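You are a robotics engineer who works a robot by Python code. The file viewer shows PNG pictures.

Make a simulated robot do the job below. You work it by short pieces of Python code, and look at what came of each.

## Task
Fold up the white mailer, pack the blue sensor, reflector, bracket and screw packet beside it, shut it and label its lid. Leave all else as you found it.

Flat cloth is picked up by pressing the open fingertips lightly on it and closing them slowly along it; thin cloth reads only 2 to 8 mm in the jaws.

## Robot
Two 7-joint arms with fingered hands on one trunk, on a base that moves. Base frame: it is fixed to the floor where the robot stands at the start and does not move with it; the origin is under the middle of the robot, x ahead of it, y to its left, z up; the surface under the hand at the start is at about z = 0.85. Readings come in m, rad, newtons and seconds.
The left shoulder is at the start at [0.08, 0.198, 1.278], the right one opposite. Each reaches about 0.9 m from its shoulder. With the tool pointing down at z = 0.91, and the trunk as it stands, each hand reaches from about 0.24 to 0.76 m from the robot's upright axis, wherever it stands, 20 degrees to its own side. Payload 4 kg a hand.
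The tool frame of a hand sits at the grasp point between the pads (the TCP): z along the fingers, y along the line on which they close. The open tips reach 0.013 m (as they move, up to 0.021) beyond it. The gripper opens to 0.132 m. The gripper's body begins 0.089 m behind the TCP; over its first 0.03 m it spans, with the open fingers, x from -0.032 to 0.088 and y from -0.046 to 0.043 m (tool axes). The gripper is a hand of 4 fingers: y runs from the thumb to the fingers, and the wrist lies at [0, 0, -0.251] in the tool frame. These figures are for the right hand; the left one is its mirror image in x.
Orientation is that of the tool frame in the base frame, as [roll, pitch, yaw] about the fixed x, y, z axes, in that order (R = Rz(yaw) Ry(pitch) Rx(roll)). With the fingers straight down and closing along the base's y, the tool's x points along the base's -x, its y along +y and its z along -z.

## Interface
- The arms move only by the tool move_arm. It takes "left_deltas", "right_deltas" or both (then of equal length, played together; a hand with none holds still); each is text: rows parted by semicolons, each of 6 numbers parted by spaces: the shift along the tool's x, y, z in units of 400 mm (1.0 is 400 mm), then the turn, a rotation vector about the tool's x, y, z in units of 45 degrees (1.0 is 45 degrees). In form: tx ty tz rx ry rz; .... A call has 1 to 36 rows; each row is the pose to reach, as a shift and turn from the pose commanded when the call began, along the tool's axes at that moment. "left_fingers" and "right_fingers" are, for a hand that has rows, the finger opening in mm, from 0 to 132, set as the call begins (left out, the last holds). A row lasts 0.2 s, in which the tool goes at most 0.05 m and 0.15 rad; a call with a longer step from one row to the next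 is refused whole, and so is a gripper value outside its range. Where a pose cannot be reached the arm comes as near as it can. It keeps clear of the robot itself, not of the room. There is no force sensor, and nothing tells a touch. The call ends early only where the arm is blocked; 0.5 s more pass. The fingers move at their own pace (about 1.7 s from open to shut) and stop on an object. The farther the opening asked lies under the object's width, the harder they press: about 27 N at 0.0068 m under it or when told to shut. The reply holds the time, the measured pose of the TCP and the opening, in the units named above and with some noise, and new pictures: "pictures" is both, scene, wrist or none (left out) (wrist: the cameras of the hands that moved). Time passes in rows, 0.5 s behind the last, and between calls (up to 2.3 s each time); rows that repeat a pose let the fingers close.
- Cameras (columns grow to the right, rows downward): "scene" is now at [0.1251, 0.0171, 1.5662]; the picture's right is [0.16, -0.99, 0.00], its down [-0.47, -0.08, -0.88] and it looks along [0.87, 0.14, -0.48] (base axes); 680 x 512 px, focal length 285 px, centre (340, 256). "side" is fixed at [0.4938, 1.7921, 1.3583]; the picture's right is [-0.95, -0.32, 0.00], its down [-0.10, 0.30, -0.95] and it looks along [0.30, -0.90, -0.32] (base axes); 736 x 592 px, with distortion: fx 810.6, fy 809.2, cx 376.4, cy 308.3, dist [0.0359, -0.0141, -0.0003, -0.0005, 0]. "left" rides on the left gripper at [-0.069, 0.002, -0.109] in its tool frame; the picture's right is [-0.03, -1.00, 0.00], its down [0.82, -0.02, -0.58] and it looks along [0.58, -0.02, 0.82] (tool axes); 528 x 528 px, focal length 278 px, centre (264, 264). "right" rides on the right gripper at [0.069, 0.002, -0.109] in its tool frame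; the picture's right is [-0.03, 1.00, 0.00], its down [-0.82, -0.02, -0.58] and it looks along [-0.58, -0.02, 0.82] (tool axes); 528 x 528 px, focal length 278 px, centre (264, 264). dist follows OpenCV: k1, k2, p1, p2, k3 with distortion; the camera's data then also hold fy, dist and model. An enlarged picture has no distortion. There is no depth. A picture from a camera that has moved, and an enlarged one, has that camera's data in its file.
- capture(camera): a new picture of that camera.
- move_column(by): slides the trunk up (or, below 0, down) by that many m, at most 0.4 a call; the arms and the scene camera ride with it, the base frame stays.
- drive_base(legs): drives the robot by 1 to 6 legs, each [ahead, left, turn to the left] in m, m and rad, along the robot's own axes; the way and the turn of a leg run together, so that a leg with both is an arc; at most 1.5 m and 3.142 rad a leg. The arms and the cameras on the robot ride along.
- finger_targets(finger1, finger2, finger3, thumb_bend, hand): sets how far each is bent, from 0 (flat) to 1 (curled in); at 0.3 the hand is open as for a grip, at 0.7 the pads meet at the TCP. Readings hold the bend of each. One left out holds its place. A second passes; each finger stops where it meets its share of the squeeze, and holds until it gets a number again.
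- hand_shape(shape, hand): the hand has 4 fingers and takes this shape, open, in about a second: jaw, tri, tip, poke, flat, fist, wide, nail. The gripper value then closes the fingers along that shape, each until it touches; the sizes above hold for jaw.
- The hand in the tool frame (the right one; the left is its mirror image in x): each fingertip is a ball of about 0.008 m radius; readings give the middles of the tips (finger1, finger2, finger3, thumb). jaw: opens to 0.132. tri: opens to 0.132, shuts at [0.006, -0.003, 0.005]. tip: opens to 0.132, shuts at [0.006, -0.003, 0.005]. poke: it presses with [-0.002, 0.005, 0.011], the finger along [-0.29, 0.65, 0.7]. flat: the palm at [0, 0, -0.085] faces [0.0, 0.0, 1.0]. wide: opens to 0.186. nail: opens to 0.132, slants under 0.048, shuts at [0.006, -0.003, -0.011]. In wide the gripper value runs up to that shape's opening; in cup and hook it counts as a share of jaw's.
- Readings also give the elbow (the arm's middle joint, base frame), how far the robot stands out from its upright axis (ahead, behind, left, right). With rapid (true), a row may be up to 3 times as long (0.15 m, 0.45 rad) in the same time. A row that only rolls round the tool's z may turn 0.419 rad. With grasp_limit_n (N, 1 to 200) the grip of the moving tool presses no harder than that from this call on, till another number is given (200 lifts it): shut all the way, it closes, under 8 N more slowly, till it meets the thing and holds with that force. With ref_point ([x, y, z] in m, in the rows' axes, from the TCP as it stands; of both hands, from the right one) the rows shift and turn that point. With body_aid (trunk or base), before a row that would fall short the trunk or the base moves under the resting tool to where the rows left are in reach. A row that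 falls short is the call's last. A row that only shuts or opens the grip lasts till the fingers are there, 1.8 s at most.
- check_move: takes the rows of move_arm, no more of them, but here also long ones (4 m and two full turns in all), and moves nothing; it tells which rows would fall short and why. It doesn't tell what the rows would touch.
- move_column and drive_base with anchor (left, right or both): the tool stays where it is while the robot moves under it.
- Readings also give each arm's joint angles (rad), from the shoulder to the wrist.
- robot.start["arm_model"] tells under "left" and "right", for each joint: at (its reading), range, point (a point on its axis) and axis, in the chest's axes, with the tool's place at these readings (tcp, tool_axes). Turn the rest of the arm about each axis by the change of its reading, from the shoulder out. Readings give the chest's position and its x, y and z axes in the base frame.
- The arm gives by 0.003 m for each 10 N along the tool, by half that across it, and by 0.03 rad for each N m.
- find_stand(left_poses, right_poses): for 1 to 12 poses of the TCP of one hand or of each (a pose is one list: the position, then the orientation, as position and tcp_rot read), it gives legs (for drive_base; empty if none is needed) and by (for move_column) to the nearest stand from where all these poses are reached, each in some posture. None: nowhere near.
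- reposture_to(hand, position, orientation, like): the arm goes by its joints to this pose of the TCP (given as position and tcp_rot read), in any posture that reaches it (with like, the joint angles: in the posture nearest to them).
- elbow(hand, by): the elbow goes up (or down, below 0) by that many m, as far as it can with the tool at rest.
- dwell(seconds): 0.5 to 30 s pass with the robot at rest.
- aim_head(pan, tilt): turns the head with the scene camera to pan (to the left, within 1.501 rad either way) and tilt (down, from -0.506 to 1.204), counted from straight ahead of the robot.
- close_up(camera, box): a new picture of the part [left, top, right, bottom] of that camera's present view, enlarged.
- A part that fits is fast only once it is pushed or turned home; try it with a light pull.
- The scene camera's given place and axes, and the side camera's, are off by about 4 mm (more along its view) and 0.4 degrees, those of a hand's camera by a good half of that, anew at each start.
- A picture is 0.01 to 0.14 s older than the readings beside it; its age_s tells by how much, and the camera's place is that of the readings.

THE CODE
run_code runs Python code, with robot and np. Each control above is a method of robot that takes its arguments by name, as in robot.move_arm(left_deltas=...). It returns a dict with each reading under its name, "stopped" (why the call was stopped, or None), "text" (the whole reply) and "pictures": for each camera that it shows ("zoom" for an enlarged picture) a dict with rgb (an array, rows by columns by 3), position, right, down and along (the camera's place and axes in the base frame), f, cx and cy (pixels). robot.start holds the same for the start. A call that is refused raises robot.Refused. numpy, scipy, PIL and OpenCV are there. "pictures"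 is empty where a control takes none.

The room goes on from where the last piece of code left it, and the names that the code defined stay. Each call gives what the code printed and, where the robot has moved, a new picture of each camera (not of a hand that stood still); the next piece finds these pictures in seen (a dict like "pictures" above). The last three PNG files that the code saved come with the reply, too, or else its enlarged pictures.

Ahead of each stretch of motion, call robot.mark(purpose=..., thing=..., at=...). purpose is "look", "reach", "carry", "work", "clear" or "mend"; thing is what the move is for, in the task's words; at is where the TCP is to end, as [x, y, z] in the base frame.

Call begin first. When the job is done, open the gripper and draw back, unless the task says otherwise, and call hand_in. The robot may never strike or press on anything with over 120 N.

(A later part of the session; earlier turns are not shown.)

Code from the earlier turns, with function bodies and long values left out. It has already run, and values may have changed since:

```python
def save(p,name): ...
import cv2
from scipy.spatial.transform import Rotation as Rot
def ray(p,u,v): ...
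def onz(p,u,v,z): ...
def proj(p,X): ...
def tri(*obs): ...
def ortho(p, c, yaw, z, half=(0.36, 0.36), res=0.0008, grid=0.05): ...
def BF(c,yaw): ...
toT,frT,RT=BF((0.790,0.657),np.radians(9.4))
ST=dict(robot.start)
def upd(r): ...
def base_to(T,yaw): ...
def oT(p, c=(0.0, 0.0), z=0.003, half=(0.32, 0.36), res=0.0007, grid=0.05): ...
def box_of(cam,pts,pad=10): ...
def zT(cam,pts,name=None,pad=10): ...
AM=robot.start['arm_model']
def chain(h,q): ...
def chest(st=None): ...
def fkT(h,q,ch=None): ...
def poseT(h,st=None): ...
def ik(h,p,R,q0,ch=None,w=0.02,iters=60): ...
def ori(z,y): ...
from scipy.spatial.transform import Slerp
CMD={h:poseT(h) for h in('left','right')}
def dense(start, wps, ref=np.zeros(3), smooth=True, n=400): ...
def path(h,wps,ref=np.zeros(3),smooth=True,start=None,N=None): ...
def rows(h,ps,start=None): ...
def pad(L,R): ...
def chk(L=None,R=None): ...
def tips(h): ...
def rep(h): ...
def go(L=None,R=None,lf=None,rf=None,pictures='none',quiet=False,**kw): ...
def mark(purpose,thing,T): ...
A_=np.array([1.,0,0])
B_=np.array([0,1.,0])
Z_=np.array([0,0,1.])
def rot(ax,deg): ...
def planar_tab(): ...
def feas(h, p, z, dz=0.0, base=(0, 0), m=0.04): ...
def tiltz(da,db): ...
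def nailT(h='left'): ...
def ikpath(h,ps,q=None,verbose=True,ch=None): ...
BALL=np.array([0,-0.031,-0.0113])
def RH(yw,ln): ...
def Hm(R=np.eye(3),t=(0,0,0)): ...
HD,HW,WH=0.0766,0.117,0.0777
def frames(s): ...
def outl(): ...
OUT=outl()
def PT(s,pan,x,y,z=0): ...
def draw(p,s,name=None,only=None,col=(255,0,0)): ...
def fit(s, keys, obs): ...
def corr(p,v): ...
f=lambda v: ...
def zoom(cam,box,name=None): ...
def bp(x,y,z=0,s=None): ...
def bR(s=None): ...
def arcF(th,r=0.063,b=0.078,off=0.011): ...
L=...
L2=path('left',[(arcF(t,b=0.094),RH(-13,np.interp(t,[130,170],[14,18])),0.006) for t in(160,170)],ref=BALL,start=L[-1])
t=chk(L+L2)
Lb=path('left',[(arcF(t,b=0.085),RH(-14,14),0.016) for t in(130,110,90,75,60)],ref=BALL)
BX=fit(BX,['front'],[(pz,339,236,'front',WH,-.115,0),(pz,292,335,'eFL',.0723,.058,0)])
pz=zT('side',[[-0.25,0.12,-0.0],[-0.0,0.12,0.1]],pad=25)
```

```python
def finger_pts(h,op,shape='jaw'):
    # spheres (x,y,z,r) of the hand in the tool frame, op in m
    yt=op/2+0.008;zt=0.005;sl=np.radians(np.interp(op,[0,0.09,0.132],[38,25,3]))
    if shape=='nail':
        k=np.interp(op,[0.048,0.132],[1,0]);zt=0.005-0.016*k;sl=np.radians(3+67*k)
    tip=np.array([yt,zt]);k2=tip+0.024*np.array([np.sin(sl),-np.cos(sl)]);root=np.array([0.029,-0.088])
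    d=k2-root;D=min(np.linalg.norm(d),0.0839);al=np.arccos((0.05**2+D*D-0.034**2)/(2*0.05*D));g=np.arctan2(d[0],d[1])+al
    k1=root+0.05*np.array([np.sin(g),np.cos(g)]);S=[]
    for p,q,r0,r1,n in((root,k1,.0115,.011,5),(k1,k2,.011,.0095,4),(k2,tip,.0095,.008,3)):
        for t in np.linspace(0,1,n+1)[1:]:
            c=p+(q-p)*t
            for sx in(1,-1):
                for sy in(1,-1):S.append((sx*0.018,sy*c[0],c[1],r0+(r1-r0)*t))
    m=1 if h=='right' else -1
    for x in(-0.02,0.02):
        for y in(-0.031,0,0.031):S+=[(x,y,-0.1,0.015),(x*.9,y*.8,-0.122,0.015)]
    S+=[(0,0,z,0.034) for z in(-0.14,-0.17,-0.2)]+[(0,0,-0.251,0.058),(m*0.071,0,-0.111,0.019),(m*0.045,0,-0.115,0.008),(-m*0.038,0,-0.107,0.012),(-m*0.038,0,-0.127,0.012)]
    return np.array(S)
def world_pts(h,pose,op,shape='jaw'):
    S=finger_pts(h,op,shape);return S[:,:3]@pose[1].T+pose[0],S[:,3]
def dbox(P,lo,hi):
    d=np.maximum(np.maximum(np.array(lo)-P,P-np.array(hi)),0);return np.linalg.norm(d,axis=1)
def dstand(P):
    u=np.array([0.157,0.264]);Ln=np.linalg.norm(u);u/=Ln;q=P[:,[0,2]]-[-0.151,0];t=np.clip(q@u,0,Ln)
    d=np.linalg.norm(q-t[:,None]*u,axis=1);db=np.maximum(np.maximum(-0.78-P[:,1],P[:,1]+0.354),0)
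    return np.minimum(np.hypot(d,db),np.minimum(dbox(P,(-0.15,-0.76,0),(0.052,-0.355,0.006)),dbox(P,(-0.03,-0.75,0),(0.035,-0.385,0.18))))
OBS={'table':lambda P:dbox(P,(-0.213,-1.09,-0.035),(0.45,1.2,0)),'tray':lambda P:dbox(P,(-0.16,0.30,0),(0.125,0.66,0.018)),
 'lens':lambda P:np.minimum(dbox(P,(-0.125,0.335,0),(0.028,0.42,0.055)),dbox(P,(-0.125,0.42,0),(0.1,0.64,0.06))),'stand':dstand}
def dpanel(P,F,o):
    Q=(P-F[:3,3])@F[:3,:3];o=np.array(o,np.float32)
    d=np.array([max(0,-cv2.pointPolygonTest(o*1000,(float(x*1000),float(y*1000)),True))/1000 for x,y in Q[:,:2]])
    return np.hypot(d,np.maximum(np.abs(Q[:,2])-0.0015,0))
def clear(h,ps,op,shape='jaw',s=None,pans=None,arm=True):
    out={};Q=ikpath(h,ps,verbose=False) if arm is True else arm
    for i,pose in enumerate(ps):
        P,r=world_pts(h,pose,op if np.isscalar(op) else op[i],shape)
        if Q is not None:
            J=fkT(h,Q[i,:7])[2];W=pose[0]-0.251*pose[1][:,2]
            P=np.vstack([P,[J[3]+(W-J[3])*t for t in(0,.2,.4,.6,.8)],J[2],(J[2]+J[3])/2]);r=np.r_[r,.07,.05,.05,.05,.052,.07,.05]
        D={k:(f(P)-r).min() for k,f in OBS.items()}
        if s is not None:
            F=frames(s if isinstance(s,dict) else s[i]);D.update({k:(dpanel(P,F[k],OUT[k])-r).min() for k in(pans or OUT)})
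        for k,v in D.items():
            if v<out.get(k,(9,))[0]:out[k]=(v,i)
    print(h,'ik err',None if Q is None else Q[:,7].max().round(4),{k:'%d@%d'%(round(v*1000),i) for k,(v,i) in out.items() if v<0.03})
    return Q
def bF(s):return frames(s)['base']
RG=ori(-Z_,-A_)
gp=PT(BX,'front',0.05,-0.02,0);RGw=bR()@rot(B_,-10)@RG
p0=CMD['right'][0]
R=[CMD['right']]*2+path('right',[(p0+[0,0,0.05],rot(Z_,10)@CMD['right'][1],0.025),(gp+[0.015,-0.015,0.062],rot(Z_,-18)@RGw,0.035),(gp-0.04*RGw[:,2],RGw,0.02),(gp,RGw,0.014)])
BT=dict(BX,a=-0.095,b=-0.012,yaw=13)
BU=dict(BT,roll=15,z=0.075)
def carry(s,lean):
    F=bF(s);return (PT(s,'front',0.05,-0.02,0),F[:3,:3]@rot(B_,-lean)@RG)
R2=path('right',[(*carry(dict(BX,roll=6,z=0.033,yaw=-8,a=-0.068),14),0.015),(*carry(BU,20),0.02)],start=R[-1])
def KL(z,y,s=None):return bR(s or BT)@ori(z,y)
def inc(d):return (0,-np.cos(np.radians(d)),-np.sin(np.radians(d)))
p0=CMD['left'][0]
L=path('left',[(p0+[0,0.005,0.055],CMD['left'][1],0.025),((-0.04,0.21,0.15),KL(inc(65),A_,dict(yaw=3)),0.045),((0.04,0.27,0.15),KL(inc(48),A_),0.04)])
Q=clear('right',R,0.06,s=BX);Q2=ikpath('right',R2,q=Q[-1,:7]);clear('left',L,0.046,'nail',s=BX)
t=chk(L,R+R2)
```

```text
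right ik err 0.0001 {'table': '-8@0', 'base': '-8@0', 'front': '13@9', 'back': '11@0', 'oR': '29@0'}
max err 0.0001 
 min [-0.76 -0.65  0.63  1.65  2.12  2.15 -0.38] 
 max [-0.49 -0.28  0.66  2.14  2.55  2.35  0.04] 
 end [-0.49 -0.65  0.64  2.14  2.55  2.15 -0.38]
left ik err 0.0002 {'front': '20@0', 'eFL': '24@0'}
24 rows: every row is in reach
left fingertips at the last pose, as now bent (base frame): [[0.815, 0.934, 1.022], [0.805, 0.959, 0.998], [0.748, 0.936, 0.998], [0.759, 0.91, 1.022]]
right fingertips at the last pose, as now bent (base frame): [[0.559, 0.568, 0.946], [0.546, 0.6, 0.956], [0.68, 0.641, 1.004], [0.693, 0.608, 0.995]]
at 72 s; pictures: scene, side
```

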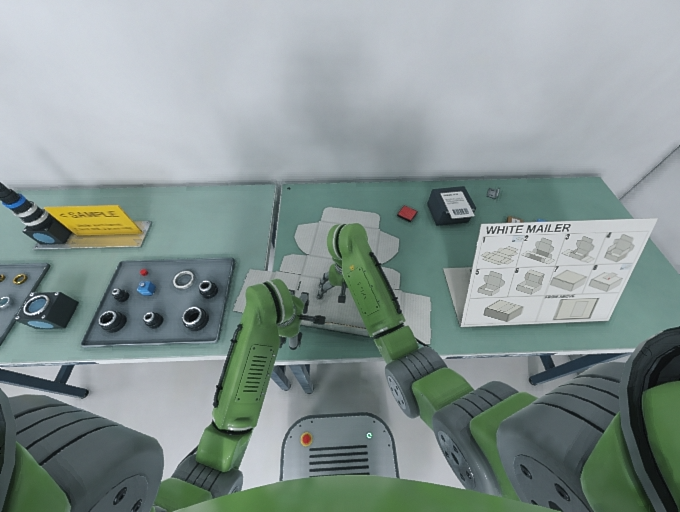

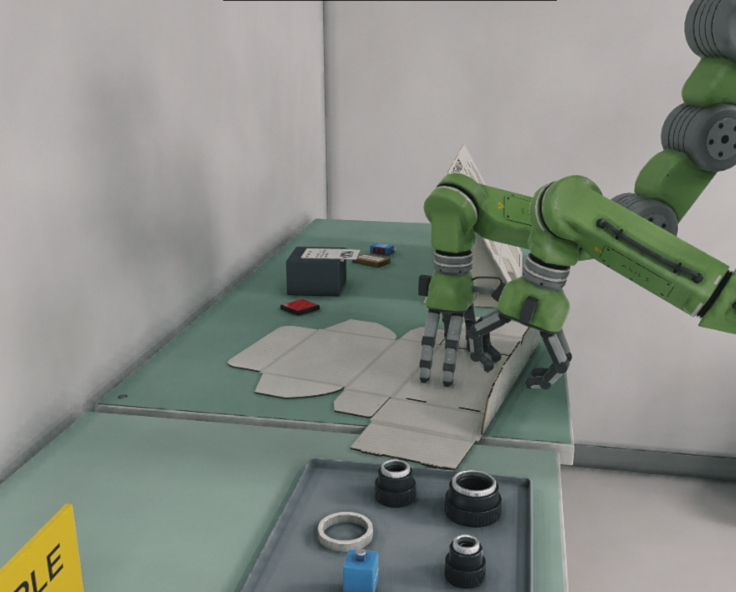

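```python
R=R[2:]
mark('reach','white mailer',R[-1][0])
r=go(L,R,rf=50)
pz=zT('side',[[-0.25,0.12,-0.0],[-0.0,0.0,0.1]],pad=25);draw(pz,BX,'a.png',only=['front','base'])
```

```text
TEXT ["left joints allow a turn about the tool's z of: [5.061, -0.873]", "right joints allow a turn about the tool's z of: [2.967, -3.316]"]
left at [0.0398 0.2642 0.1492] err mm [-0.2069 -5.7509 -0.8   ] rot err [ 0.0014 -0.0016 -0.002 ] open 0.0477 
 q [0.497, 0.262, 0.527, 1.112, 2.826, 2.642, 2.07] elbow [-0.2646  0.2815  0.2738] 
 tips tool [[-0.0175, 0.0302, -0.0116], [0.0186, 0.0315, -0.0109], [0.0188, -0.0316, -0.011], [-0.0191, -0.0313, -0.0103]] 
 tips T [[70.4, 265.8, 169.6], [65.8, 291.9, 144.9], [4.2, 278.0, 144.8], [10.9, 250.1, 169.6]]
right at [-0.1395  0.0325  0.0534] err mm [-4.0634 -0.2734  2.1872] rot err [-0.0003  0.0031  0.0011] open 0.0497 
 q [-0.773, -0.227, 0.55, 1.648, 2.093, 2.384, 0.04] elbow [-0.3926 -0.1686  0.2166] 
 tips tool [[0.018, 0.0329, 0.0049], [-0.0183, 0.0336, 0.005], [-0.0174, -0.0329, 0.0053], [0.0179, -0.0329, 0.0052]] 
 tips T [[-174.2, 21.8, 43.0], [-166.9, 57.4, 42.7], [-103.1, 42.2, 53.8], [-110.9, 7.8, 53.9]]
at 76 s; pictures: scene, right, left, side, a.png
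```

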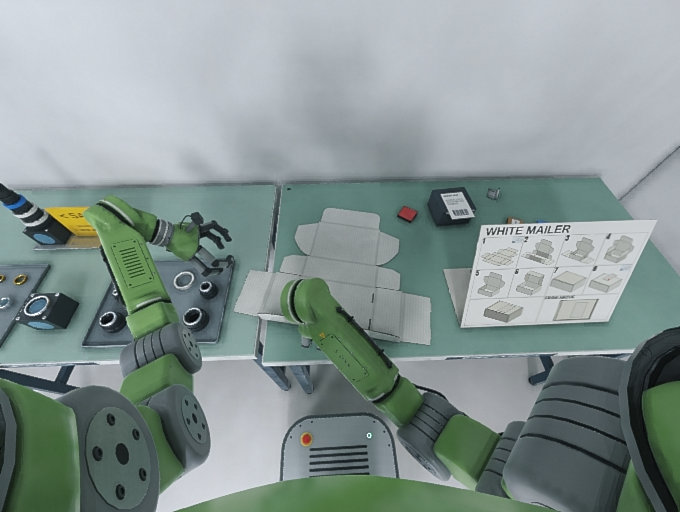

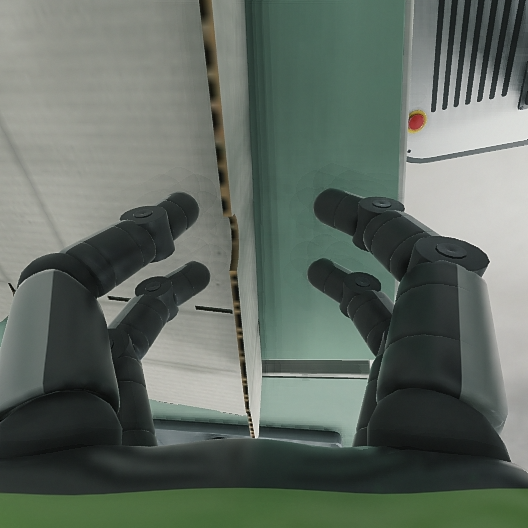

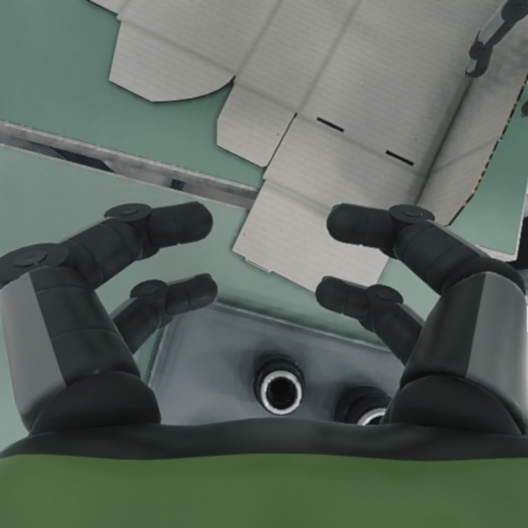

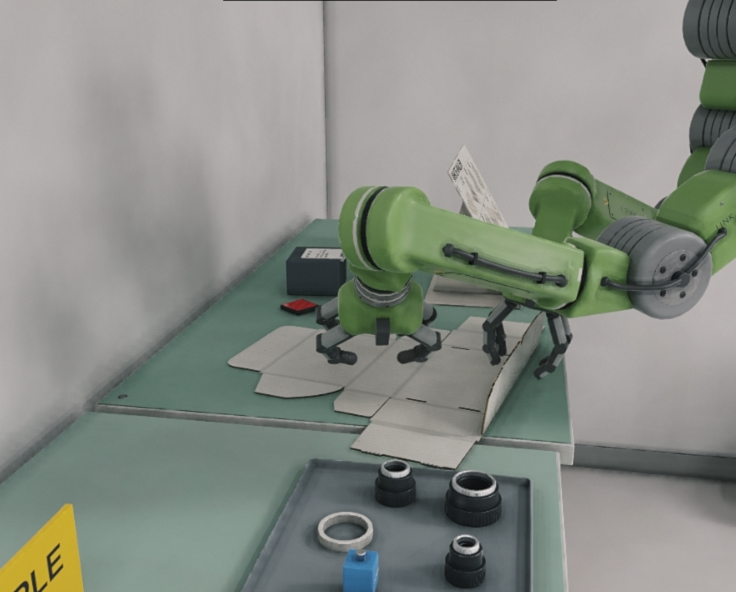

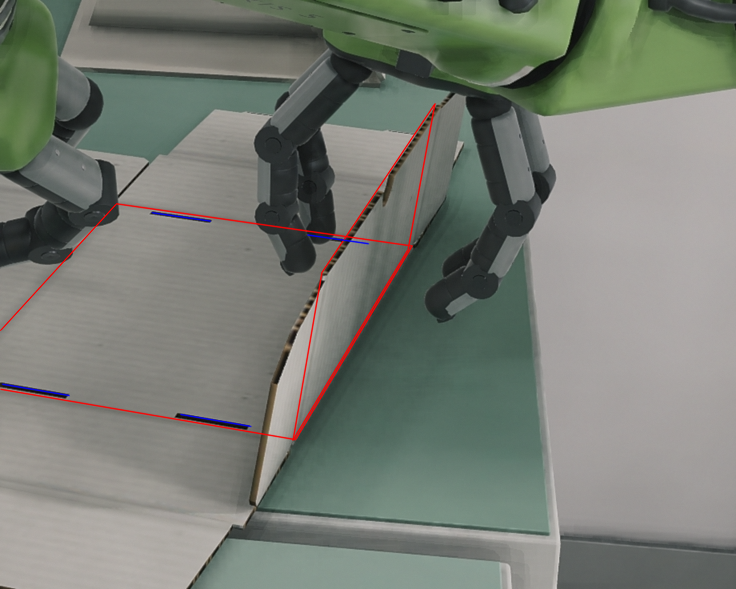

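```python
rng=np.random.default_rng(0)
def sols(h,p,R,n=40,ch=None):
    lo,hi=np.array(AM[h]['range']).T;out=[]
    for i in range(n):
        q0=np.array(ST[h+'_joint angles']);q0[4:]=rng.uniform(lo[4:],hi[4:]);q0[1:4]+=rng.normal(0,.2,3)
        q,e=ik(h,np.array(p),R,q0,ch)
        if e<1e-3 and not any(np.abs(q[4:]-o[4:]).max()<0.8 for o in out):out.append(q)
    return [o.round(2) for o in out]
def arcB(th,r=0.066,b=0.097,off=0.0095,s=None):
    t=np.radians(th);return bp(HD+r*np.cos(t)+off*np.sin(t),b,0.002+r*np.sin(t)-off*np.cos(t),s or BT)
UP=np.array([-0.018,0,0.005])
KS={'now':CMD['left'],'down':((-0.08,0.12,0.05),ori(-Z_,A_)),'downcamnear':((-0.08,0.12,0.05),ori(-Z_,-B_)),'K0':(bp(0.14,0.097,0.027,BT),KL(inc(22),A_)),'K1':(arcB(55),KL((-0.2,-0.92,-0.33),(0.77,0,0.64))),'K2':(arcB(90),KL((-0.3,-0.85,-0.43),Z_)),'K3':(arcB(125),KL((-0.2,-0.75,-0.63),(-0.2,0,1)))}
for k,(p,R_) in KS.items():print(k,*sols('left',p,R_),sep='\n   ')
```

```text
now
   [ 0.51  0.33  0.41  1.17  1.92 -2.68  1.16]
   [0.51 0.33 0.41 1.17 2.8  2.68 2.04]
down
   [-0.21 -0.15  0.48  1.64  2.08  2.6   2.29]
   [-0.21 -0.19  0.55  1.6   1.04 -2.57  1.25]
downcamnear
   [-0.21 -0.66  1.55  0.74  2.48  2.    1.12]
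   [-0.21 -0.17  0.52  1.62  1.05 -2.58 -0.31]
K0
   [ 0.36  0.07  0.6   0.57 -2.58  1.9   2.18]
   [ 0.36  0.13  0.41  0.77  1.79 -1.93  0.33]
K1
   [ 0.34  0.22  0.53  0.49  1.91 -2.19 -0.29]
   [ 0.34  0.49 -0.18  1.06 -2.8   2.27  1.38]
K2
   [ 0.31  0.06  0.65  0.72  1.95 -2.39 -0.99]
K3
   [ 0.25 -0.13  0.49  1.35  1.8  -2.39 -0.98]
at 76 s; pictures: none, as the robot has not moved
```

```python
def resample(ps,start,vmax=0.045,wmax=0.138):
    T=np.array([start[0]]+[p for p,R in ps]);Rs=Rot.from_matrix([start[1]]+[R for p,R in ps])
    t=np.r_[0,np.cumsum(np.maximum(np.linalg.norm(np.diff(T,axis=0),axis=1)/vmax,(Rs[1:]*Rs[:-1].inv()).magnitude()/wmax)+1e-9)]
    N=int(np.ceil(t[-1]));tt=np.linspace(0,t[-1],N+1)[1:]
    return list(zip(np.stack([np.interp(tt,t,T[:,k]) for k in range(3)],1),Slerp(t,Rs)(np.clip(tt,0,t[-1])).as_matrix()))
qa=np.array(ST['left_joint angles']);pe=(np.array([0.03,0.27,0.15]),KL(inc(48),A_))
qb,e=ik('left',*pe,[0.51,0.33,0.41,1.17,1.92,-2.68,1.16]);print(qb,e)
def swing(dq):
    qs=[qa+(qb-qa)*u+np.sin(np.pi*u)*np.array(dq) for u in np.linspace(0,1,120)]
    ps=[fkT('left',q)[:2] for q in qs];d0=CMD['left'][0]-ps[0][0]
    return [(p+d0*(1-i/119),R) for i,(p,R) in enumerate(ps)][1:]
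for dq in[(0,-0.45,0.25,0.1,0,0,0),(0,-0.3,0.2,-0.1,0,0,0),(0,-0.5,0.3,0.3,0,0,0)]:
    SW=resample(swing(dq),CMD['left'],wmax=0.145);P=np.array([p for p,R in SW]);print(len(SW),P.min(0),P.max(0))
    test=SW+[KS['K0'],KS['K2']]
    idx=sorted(set(np.linspace(0,len(SW)-1,34).round().astype(int)))
    print(robot.check_move(left_deltas=rows('left',[SW[i] for i in idx]+[KS['K0'],KS['K2']]))['text'][:400])
for n,uv in {'signL':(60,245),'signR':(140,247),'stack':(48,240)}.items():print(n,toT(onz(seen['scene'],*uv,0.85)))
```

```text
[ 0.5189  0.2849  0.4468  1.1864  1.9569 -2.7182  1.1968] 3.504634768953631e-05
44 [0.0301 0.1989 0.0705] [0.1417 0.5597 0.4016]
left hand would fall short: row 18, 19, 20, 21, 22, 23, 24, 25, 26, 27, 28, 29, 30, 31, 32, 33, 34, 35, 36 (row 18: the arm is stretched; short by 0.014 m and 3.438 rad; another posture of the arm reaches the last pose; with body_aid the robot looks for a place from which the rows are in reach)
left fingertips at the last pose, as now bent (base frame): [[0.722, 0.747, 0.951], [0.758, 0.748, 0.952
44 [0.0301 0.2063 0.0599] [0.1832 0.5737 0.369 ]
left hand would fall short: row 18 (row 18: the arm is stretched; short by 0.016 m and 3.77 rad; another posture of the arm reaches the last pose; with body_aid the robot looks for a place from which the rows are in reach)
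left fingertips at the last pose, as now bent (base frame): [[0.722, 0.747, 0.951], [0.758, 0.748, 0.952], [0.757, 0.775, 0.896], [0.72, 0.772, 0.896]]
44 [0.0301 0.1957 0.0994] [0.1017 0.5553 0.4904]
left hand would fall short: row 17 (row 17: the arm is stretched; short by 0.013 m and 3.403 rad; another posture of the arm reaches the last pose; with body_aid the robot looks for a place from which the rows are in reach)
left fingertips at the last pose, as now bent (base frame): [[0.722, 0.747, 0.951], [0.758, 0.748, 0.952], [0.757, 0.775, 0.896], [0.72, 0.772, 0.896]]
signL [0.2037 0.9014 0.    ]
signR [0.1814 0.6314 0.    ]
stack [0.2272 0.9522 0.    ]
at 76 s; pictures: scene, side
```

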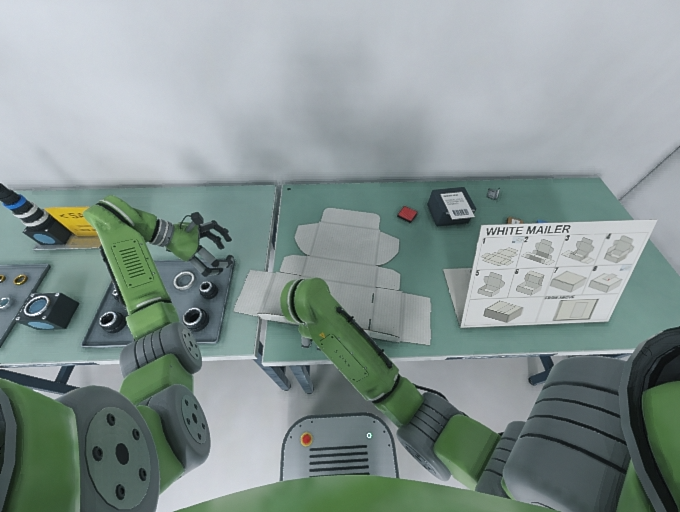

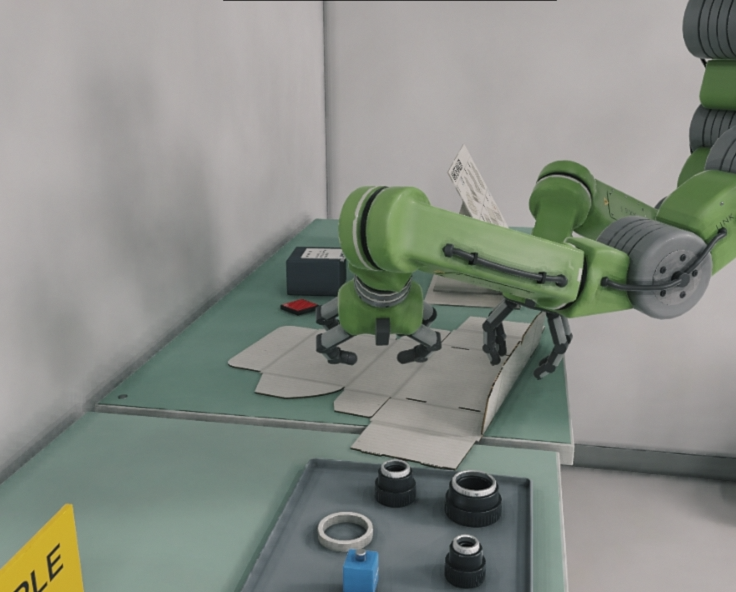

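```python
def swing2(dq,lift):
    us=np.linspace(0,1,120);qs=[qa+(qb-qa)*u+np.sin(np.pi*u)*np.array(dq) for u in us]
    ps=[fkT('left',q)[:2] for q in qs];d0=CMD['left'][0]-ps[0][0]
    return [(p+d0*(1-u)+np.array([0,0,lift*np.sin(np.pi*u)**0.7 if 0<u<1 else 0]),R) for u,(p,R) in zip(us,ps)][1:]
SW=resample(swing2((0,-0.5,0.3,0.3,0,0,0),0.02),CMD['left'],wmax=0.145)
print(len(SW));print(np.array([p for p,R in SW])[::3])
clear('left',SW,np.interp(range(len(SW)),[0,9],[0.132,0.0]),s=BX,arm=None)
idx=sorted(set(np.linspace(0,len(SW)-1,34).round().astype(int)))
print(robot.check_move(left_deltas=rows('left',[SW[i] for i in idx]+[KS['K0'],KS['K2']]))['text'][:300])
```

```text
44
[[0.0426 0.29   0.1356]
 [0.0531 0.361  0.1096]
 [0.065  0.4352 0.1195]
 [0.0759 0.4993 0.1635]
 [0.0843 0.5418 0.2331]
 [0.09   0.5553 0.3158]
 [0.0939 0.5374 0.3971]
 [0.0969 0.4912 0.4629]
 [0.0995 0.4245 0.502 ]
 [0.1015 0.3489 0.5075]
 [0.101  0.2774 0.4781]
 [0.096  0.2231 0.4182]
 [0.084  0.197  0.338 ]
 [0.0645 0.2052 0.2513]
 [0.0391 0.2486 0.173 ]]
left ik err None {'lens': '22@3'}
left hand would fall short: row 17 (row 17: the arm is stretched; short by 0.015 m and 3.456 rad; another posture of the arm reaches the last pose; with body_aid the robot looks for a place from which the rows are in reach)
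left fingertips at the last pose, as now bent (base frame): [[0.722, 0.747,
at 76 s; pictures: scene, side
```

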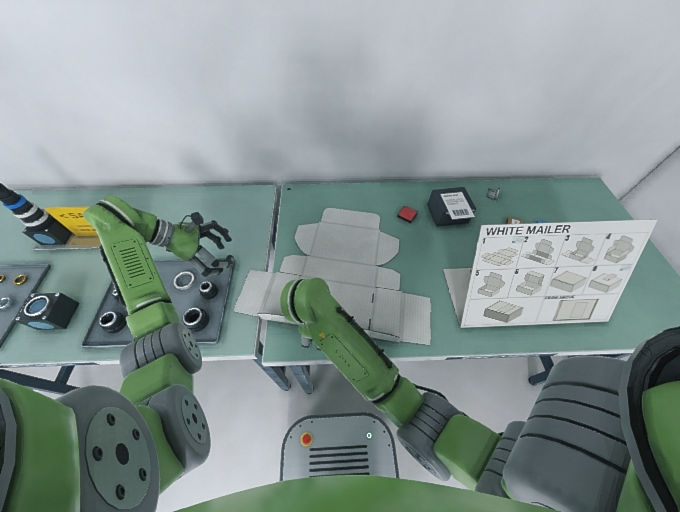

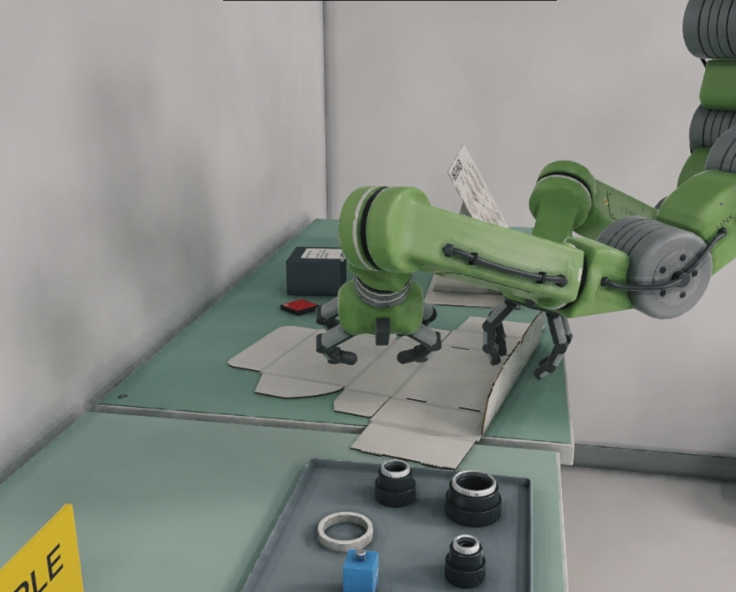

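```python
def rows(h,ps,start=None):
    p0,R0=start or CMD[h];out=[];prev=np.zeros(3)
    for p,R in ps:
        v=Rot.from_matrix(R0.T@R).as_rotvec();n=np.linalg.norm(v)
        if n>1e-6:
            w=v*(1-2*np.pi/n)
            if np.linalg.norm(w-prev)<np.linalg.norm(v-prev):v=w
        prev=v;out.append(' '.join('%.5f'%x for x in np.r_[R0.T@(p-p0)/0.4,v/(np.pi/4)]))
    return '; '.join(out)
SW=[(p+np.array([0,0,0.025*np.exp(-((i-4)/4.0)**2)*min(1,(i+1)/3)]),R) for i,(p,R) in enumerate(SW)]
SW=resample(SW,CMD['left'],wmax=0.145);n=len(SW)
mark('reach','white mailer',SW[-1][0])
upd(robot.hand_shape(shape='jaw',hand='left'))
parts=[SW[:14],SW[14:30],SW[30:]]
for i,pt in enumerate(parts):
    t=chk(pt)
    if 'every row' not in t:break
    r=go(pt,[CMD['right']] if i==0 else None,lf=0 if i==0 else None,rf=0 if i==0 else None,quiet=True)
    print(ST['left_joint angles'],ST['right_opening'])
    if r['stopped']:break
rep('left');rep('right')
```

```text
14 rows: every row is in reach
left fingertips at the last pose, as now bent (base frame): [[0.846, 1.169, 1.105], [0.851, 1.183, 1.138], [0.729, 1.264, 1.115], [0.727, 1.248, 1.083]]
TEXT ["left joints allow a turn about the tool's z of: [4.887, -1.222]", "right joints allow a turn about the tool's z of: [2.967, -3.316]"]
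[0.506, 0.031, 0.452, 1.635, 2.543, 1.122, 1.7] 0.0
16 rows: every row is in reach
left fingertips at the last pose, as now bent (base frame): [[0.862, 0.991, 1.331], [0.863, 0.957, 1.318], [0.828, 0.942, 1.363], [0.826, 0.975, 1.378]]
TEXT ["left joints allow a turn about the tool's z of: [4.538, -1.745]"]
[0.511, -0.035, 0.536, 1.6, 2.14, -0.916, 1.599] 0.0
14 rows: every row is in reach
left fingertips at the last pose, as now bent (base frame): [[0.786, 0.914, 1.011], [0.776, 0.938, 0.986], [0.767, 0.934, 0.986], [0.776, 0.91, 1.011]]
TEXT ["left joints allow a turn about the tool's z of: [4.363, -2.443]"]
[0.515, 0.265, 0.456, 1.213, 1.981, -2.738, 1.227] 0.0
left at [0.0284 0.2676 0.1538] err mm [-1.6746 -2.4475  3.8218] rot err [-0.0008 -0.0006  0.0006] open 0.0 
 q [0.515, 0.265, 0.456, 1.213, 1.981, -2.738, 1.227] elbow [-0.272   0.2843  0.2681] 
 tips tool [[-0.0175, 0.0046, 0.0048], [0.0185, 0.0051, 0.0047], [0.0167, -0.0038, 0.0051], [-0.018, -0.0049, 0.0043]] 
 tips T [[36.5, 252.8, 162.0], [31.0, 279.0, 137.9], [22.7, 275.5, 138.8], [27.3, 250.6, 162.7]]
right at [-0.1388  0.0309  0.0527] err mm [-3.4205 -1.9002  1.4872] rot err [0.0012 0.0007 0.0011] open 0.0 
 q [-0.77, -0.197, 0.48, 1.688, 2.096, 2.381, 0.042] elbow [-0.3926 -0.1686  0.2166] 
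 tips tool [[0.0181, 0.0064, 0.0052], [-0.0174, 0.0065, 0.004], [-0.0178, -0.0054, 0.0052], [0.0176, -0.0062, 0.0035]] 
 tips T [[-148.0, 14.4, 46.5], [-140.6, 49.1, 47.7], [-128.9, 46.9, 48.5], [-136.1, 12.2, 50.3]]
at 88 s; pictures: scene, right, left, side
```

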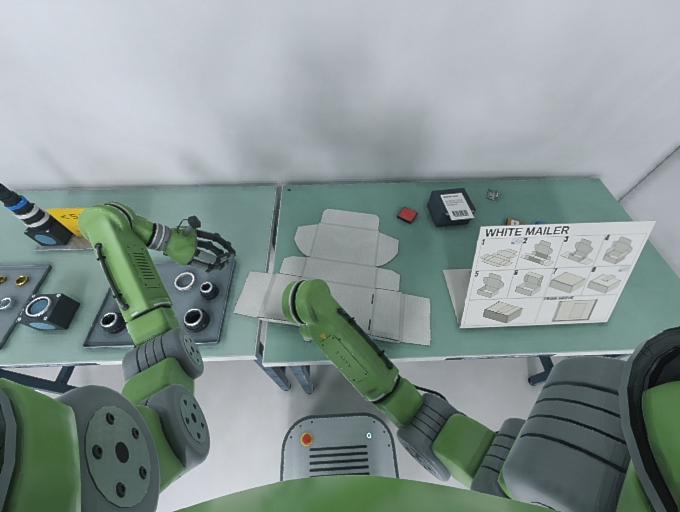

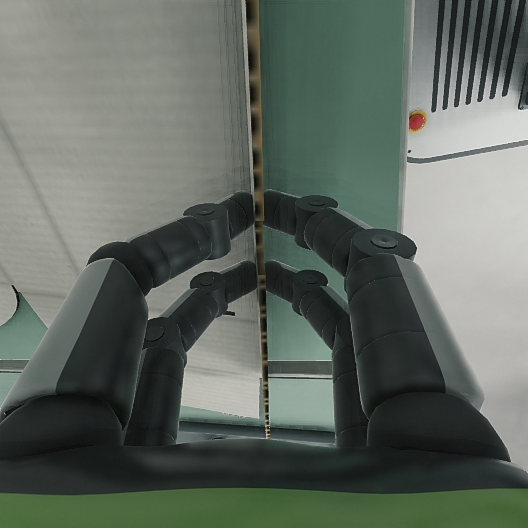

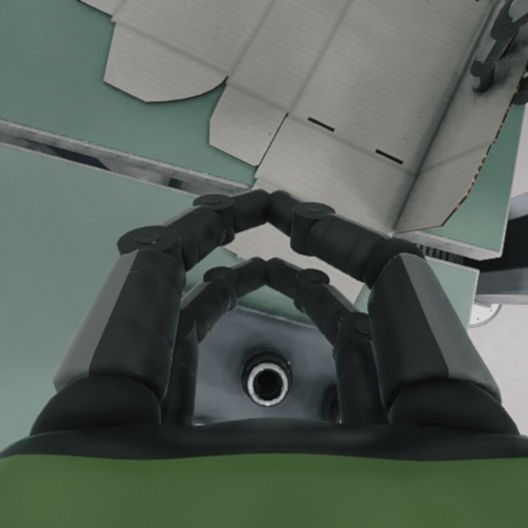

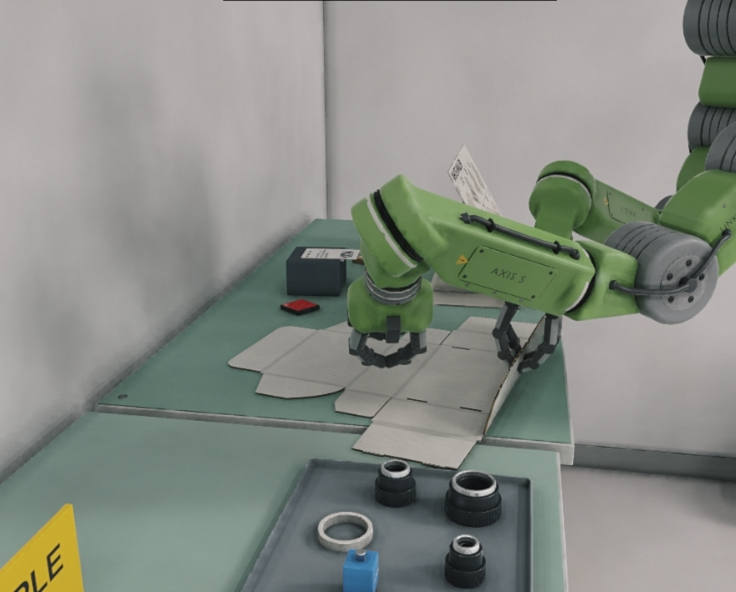

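```python
def carry(s,lean):
    F=bF(s);return (PT(dict(s,front=84),'front',0.05,-0.02,0),F[:3,:3]@rot(B_,-lean)@RG)
R2=path('right',[(*carry(dict(BX,roll=6,z=0.034,yaw=-9,a=-0.066),11),0.014),(*carry(BU,13),0.018)])
t=chk(None,R2)
if 'every row' in t:
    mark('carry','white mailer',R2[-1][0])
    r=go(None,R2)
    pD=zoom('side',[220,270,620,490]);draw(pD,dict(BU,front=84),'a.png')
    pS=zT('scene',[[-0.25,0.3,0.1],[-0.25,-0.3,0],[0.32,0.2,0.1],[0.32,-0.2,0]]);draw(pS,dict(BU,front=84),'b.png')
```

```text
7 rows: every row is in reach
right fingertips at the last pose, as now bent (base frame): [[0.62, 0.586, 0.969], [0.607, 0.618, 0.98], [0.618, 0.622, 0.981], [0.631, 0.59, 0.973]]
TEXT ["right joints allow a turn about the tool's z of: [3.665, -2.618]"]
right at [-0.178  -0.0255  0.13  ] err mm [-1.8696 -1.3381  1.7919] rot err [-0.0044  0.0023 -0.0033] open 0.0 
 q [-0.447, -0.553, 0.634, 2.096, 2.429, 2.414, -0.574] elbow [-0.4642 -0.217   0.2242] 
 tips tool [[0.0181, 0.0064, 0.0052], [-0.0174, 0.0065, 0.004], [-0.0178, -0.0054, 0.0052], [0.0176, -0.0062, 0.0035]] 
 tips T [[-179.5, -42.0, 119.1], [-187.4, -8.9, 129.3], [-175.8, -6.3, 130.8], [-167.8, -40.0, 123.5]]
at 90 s; pictures: scene, right, side, a.png, b.png
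```

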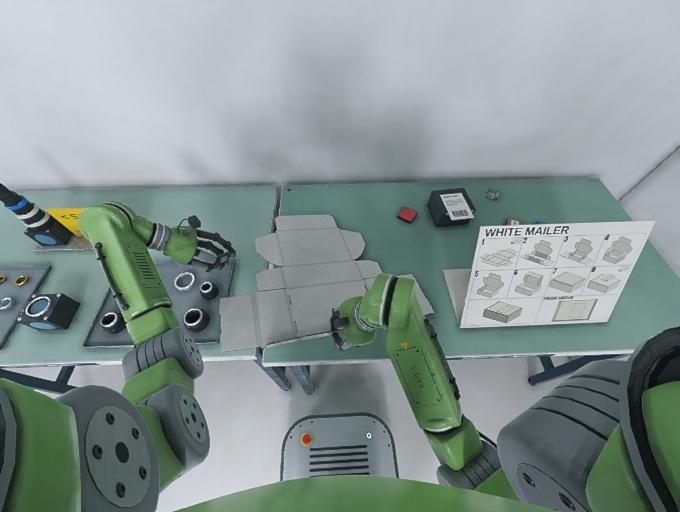

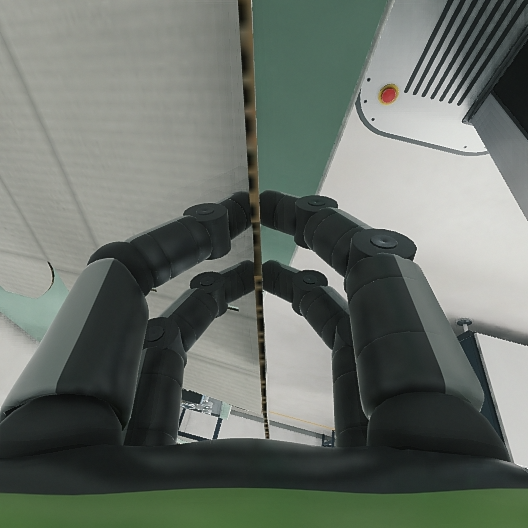

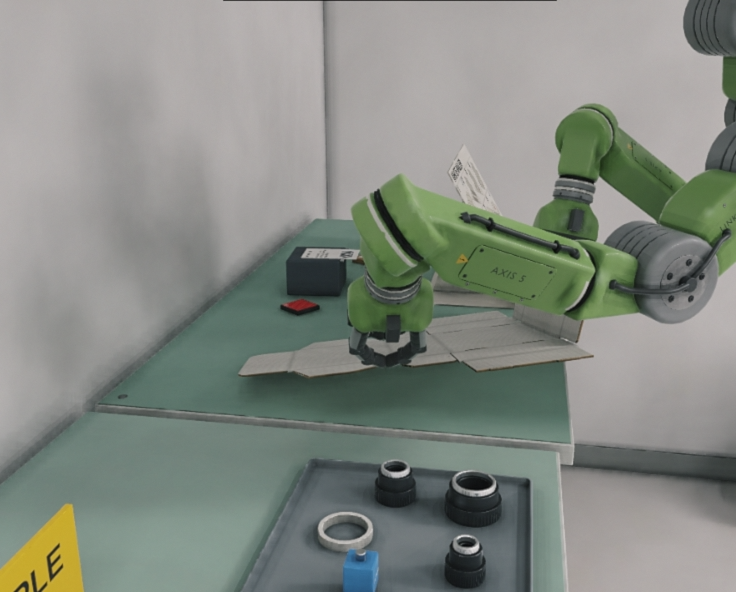

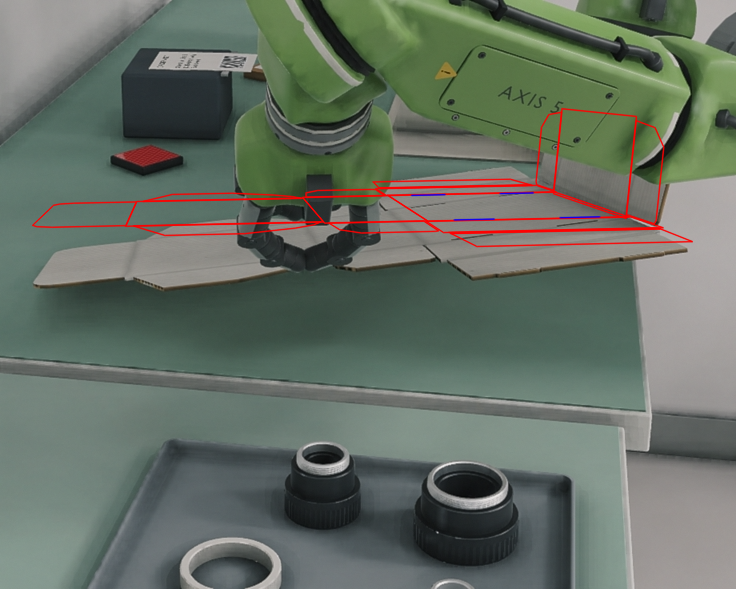

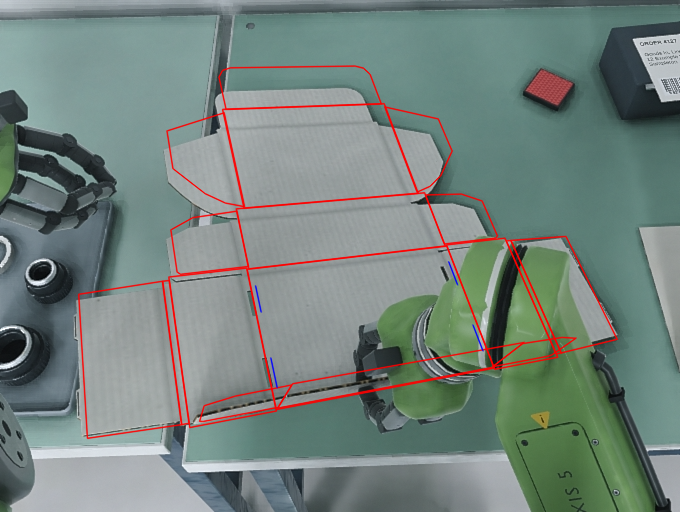

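```python
BU2=fit(dict(BU,front=84,pitch=6,z=0.066),['a','b','z','yaw','roll','pitch','back','oL'],[(pD,472,277,'iL',.078,-.0705),(pD,687,249,'iL',.078,.0705),(pD,164,287,'fL',.07,-.118),(pD,472,235,'base',.0405,.1118),(pD,575,224,'base',-.0405,.1118),
 (pS,254,302,'base',.0405,.1118),(pS,268,372,'base',-.0405,.1118),(pS,78,300,'iL',.078,-.0705),(pS,88,435,'iL',.078,.0705),(pS,167,148,'fL',.07,-.118),(pS,430,133,'fR',.07,.118),(pS,444,273,'base',.0405,-.1118)])
draw(pD,BU2,'a.png');draw(pS,BU2,'b.png')
for n,a_ in{'back top left':('back',0.066,0.097),'ear end':('eBL',0.072,-0.04),'flap end':('fL',0.07,-0.065),'back crease':('back',0,0.115),'wing far':('oL',0.079,-0.078)}.items():print(n,PT(BU2,*a_))
```

```text
{'a': -0.0925, 'b': -0.008, 'z': 0.0679, 'yaw': 12.9373, 'roll': 14.2414, 'pitch': 5.6075, 'back': 0.1181, 'oL': -0.2582} res mm [0.8 0.5 1.5 2.1 0.1 0.5 2.7 0.5 2.9 2.9 0.6 4.8]
back top left [0.024  0.1188 0.0784]
ear end [-0.0206  0.1974  0.103 ]
flap end [0.081  0.2118 0.0906]
back crease [-0.0436  0.1195  0.089 ]
wing far [-0.0598  0.1965  0.1084]
at 90 s; pictures: a.png, b.png
```

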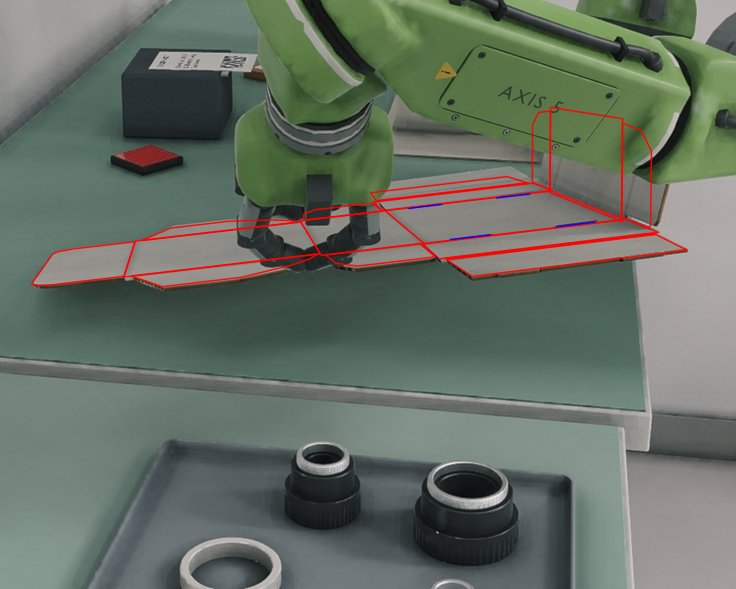

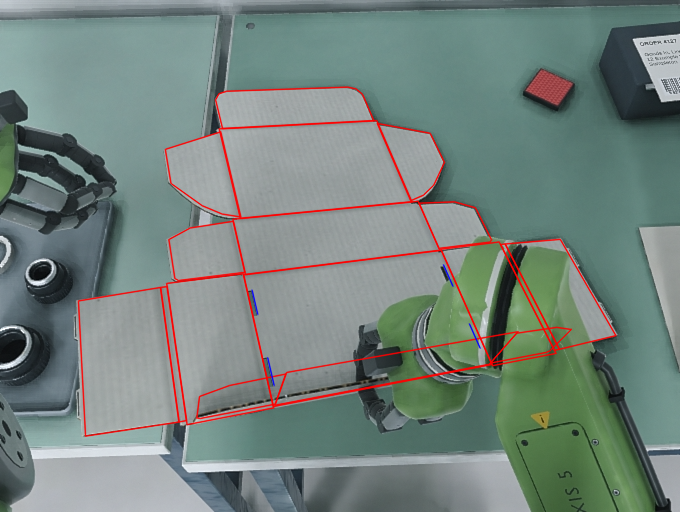

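```python
mark('reach','white mailer',bp(0.16,0.1,0.05,BT))
upd(robot.hand_shape(shape='flat',hand='left'));rep('left')
zT('scene',[[0.12,0.45,0.25],[-0.06,0.2,0.12]],'a.png');zT('side',[[0.12,0.3,0.25],[-0.06,0.25,0.1]],'b.png')
```

```text
left at [0.0285 0.2671 0.1541] err mm [-1.5426 -2.8748  4.1218] rot err [-0.0012  0.001   0.0011] open 0.0 
 q [0.515, 0.267, 0.454, 1.213, 1.979, -2.735, 1.227] elbow [-0.2716  0.2858  0.2672] 
 tips tool [[-0.018, 0.0299, 0.017], [0.0177, 0.0094, 0.0144], [0.0185, -0.0078, 0.0134], [-0.0181, 0.0199, 0.0041]] 
 tips T [[63.2, 249.8, 153.5], [36.9, 272.7, 131.5], [19.8, 270.0, 131.8], [51.6, 255.9, 163.2]]
at 90 s; pictures: scene, side, a.png, b.png
```

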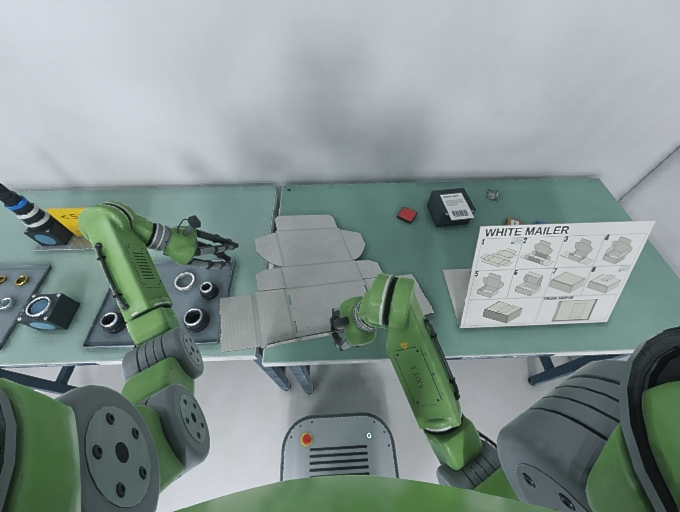

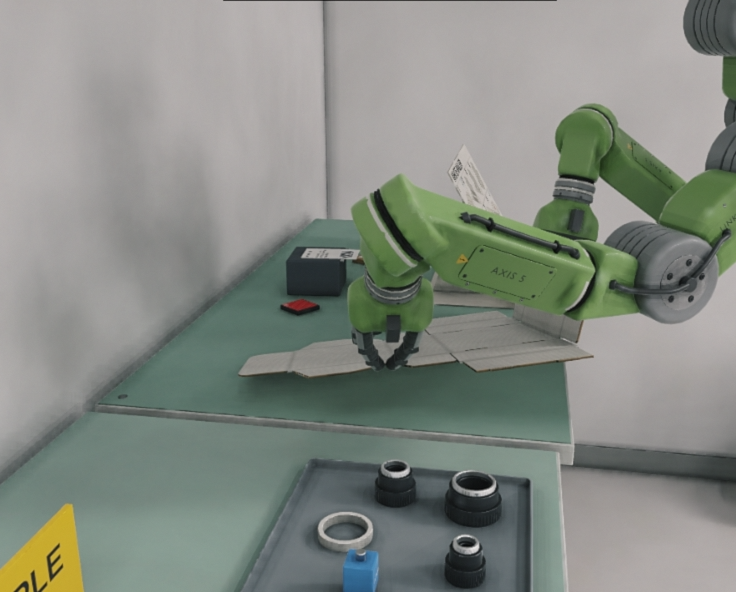

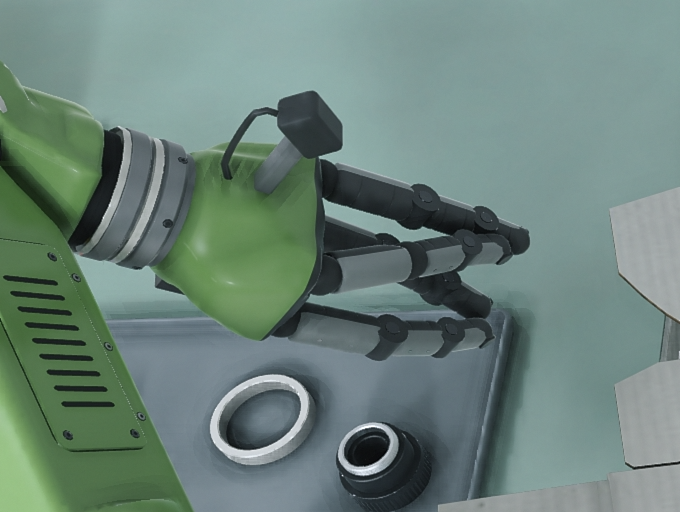

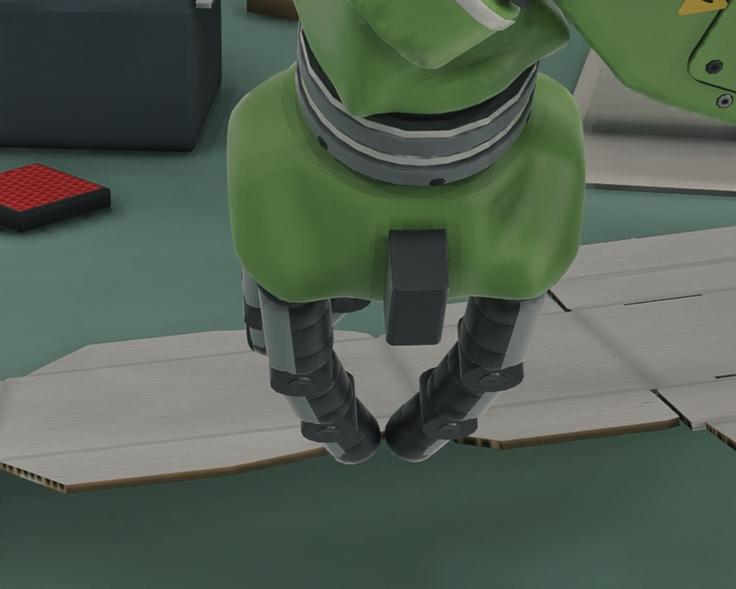

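```python
_fp=finger_pts
def finger_pts(h,op,shape='jaw'):
    if shape!='flat':return _fp(h,op,shape)
    m=1 if h=='right' else -1;S=[]
    for x,y0,tip in((0.018*m,0.029,(0.03,0.017)),(-0.018*m,0.029,(0.009,0.014)),(-0.018*m,-0.029,(-0.008,0.0135)),(0.018*m,-0.029,(0.02,0.004))):
        for t in np.linspace(0.1,1,10):S.append((x,y0+(tip[0]-y0)*t+(0 if tip[0]>0.025 else np.sign(y0)*0.009*np.sin(np.pi*t)),-0.088+(tip[1]+0.088)*t,0.0115-0.0035*t))
    return np.vstack([S,_fp(h,0)[48:]])
F1=np.array([-0.018,0.03,0.017])
BT=dict(BT,a=-0.093,b=-0.010,yaw=13,front=84)
def wedge(th,r,b,psi,i,roll,s=None):
    s=s or BT;t=np.radians(th);n=np.array([np.sin(t),0,-np.cos(t)]);tt=np.array([np.cos(t),0,np.sin(t)]);ps,ii=np.radians([psi,i]);ro=np.radians(roll)
    z=-B_*np.cos(ps)*np.cos(ii)-n*np.sin(ps)-tt*np.cos(ps)*np.sin(ii);x=np.array([np.sin(ro),0,-np.cos(ro)])
    R=bR(s)@ori(z,np.cross(z,x));return arcB(th,r,b,s=s),R
def pose_of(pt,R,ref):return (pt-R@ref,R)
c,C=chest();SHL=toT(C@np.array(AM['left']['point'][1])+c);SHR=toT(C@np.array(AM['right']['point'][1])+c)
def report(th,r,b,psi,i,roll,lid=0):
    pose=pose_of(*wedge(th,r,b,psi,i,roll),F1);P,rr=world_pts('left',pose,0,'flat');F=frames(dict(BT,back=th,lid=lid))
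    o={k:(f(P)-rr).min() for k,f in OBS.items()}
    for k in('eBL','fL','lid','oL','iL'):
        Q=(P-F[k][:3,3])@F[k][:3,:3];d=dpanel(P,F[k],OUT[k])-rr
        if k in('eBL','fL','lid'):d=np.where((d<0)&(Q[:,2]>0),-Q[:,2]-rr,d)
        o[k]=d.min()
    W=pose[0]-0.251*pose[1][:,2]
    print((th,r,psi,i,roll),'reach %.3f'%np.linalg.norm(W-SHL),'n',len(feas('left',pose[0],pose[1][:,2])),{k:round(v*1000) for k,v in o.items() if v<0.03})
for a_ in[(24,0.125,0.09,-14,5,15),(24,0.135,0.09,-16,0,10),(40,0.105,0.092,-8,14,36),(55,0.085,0.095,0,20,52),(70,0.07,0.097,8,25,68),(90,0.068,0.097,14,28,85),(110,0.068,0.097,22,25,98),(125,0.068,0.097,30,22,105)]:
    report(*a_,lid=0 if a_[0]<110 else 107-a_[0])
```

```text
(24, 0.125, -14, 5, 15) reach 0.637 n 11 {'table': -6, 'tray': 12, 'lens': -25, 'eBL': 3, 'fL': -22, 'lid': -5}
(24, 0.135, -16, 0, 10) reach 0.620 n 13 {'table': 0, 'tray': 17, 'lens': -20, 'eBL': -6, 'fL': -22, 'lid': -10}
(40, 0.105, -8, 14, 36) reach 0.636 n 12 {'table': 5, 'tray': 23, 'lens': -12, 'eBL': -16, 'fL': -13, 'lid': -3}
(55, 0.085, 0, 20, 52) reach 0.636 n 11 {'table': 6, 'tray': 29, 'lens': -5, 'eBL': -5, 'fL': -2, 'lid': -1}
(70, 0.07, 8, 25, 68) reach 0.629 n 12 {'table': 9, 'lens': 11, 'eBL': 2, 'fL': 2, 'lid': 1}
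(90, 0.068, 14, 28, 85) reach 0.586 n 17 {'table': 24, 'eBL': 3, 'fL': 4, 'lid': 3}
(110, 0.068, 22, 25, 98) reach 0.558 n 18 {'table': 30, 'eBL': 3, 'fL': 6, 'lid': 4}
(125, 0.068, 30, 22, 105) reach 0.540 n 20 {'table': 28, 'eBL': 4, 'fL': 7, 'lid': 4, 'oL': 28}
at 90 s; pictures: none, as the robot has not moved
```

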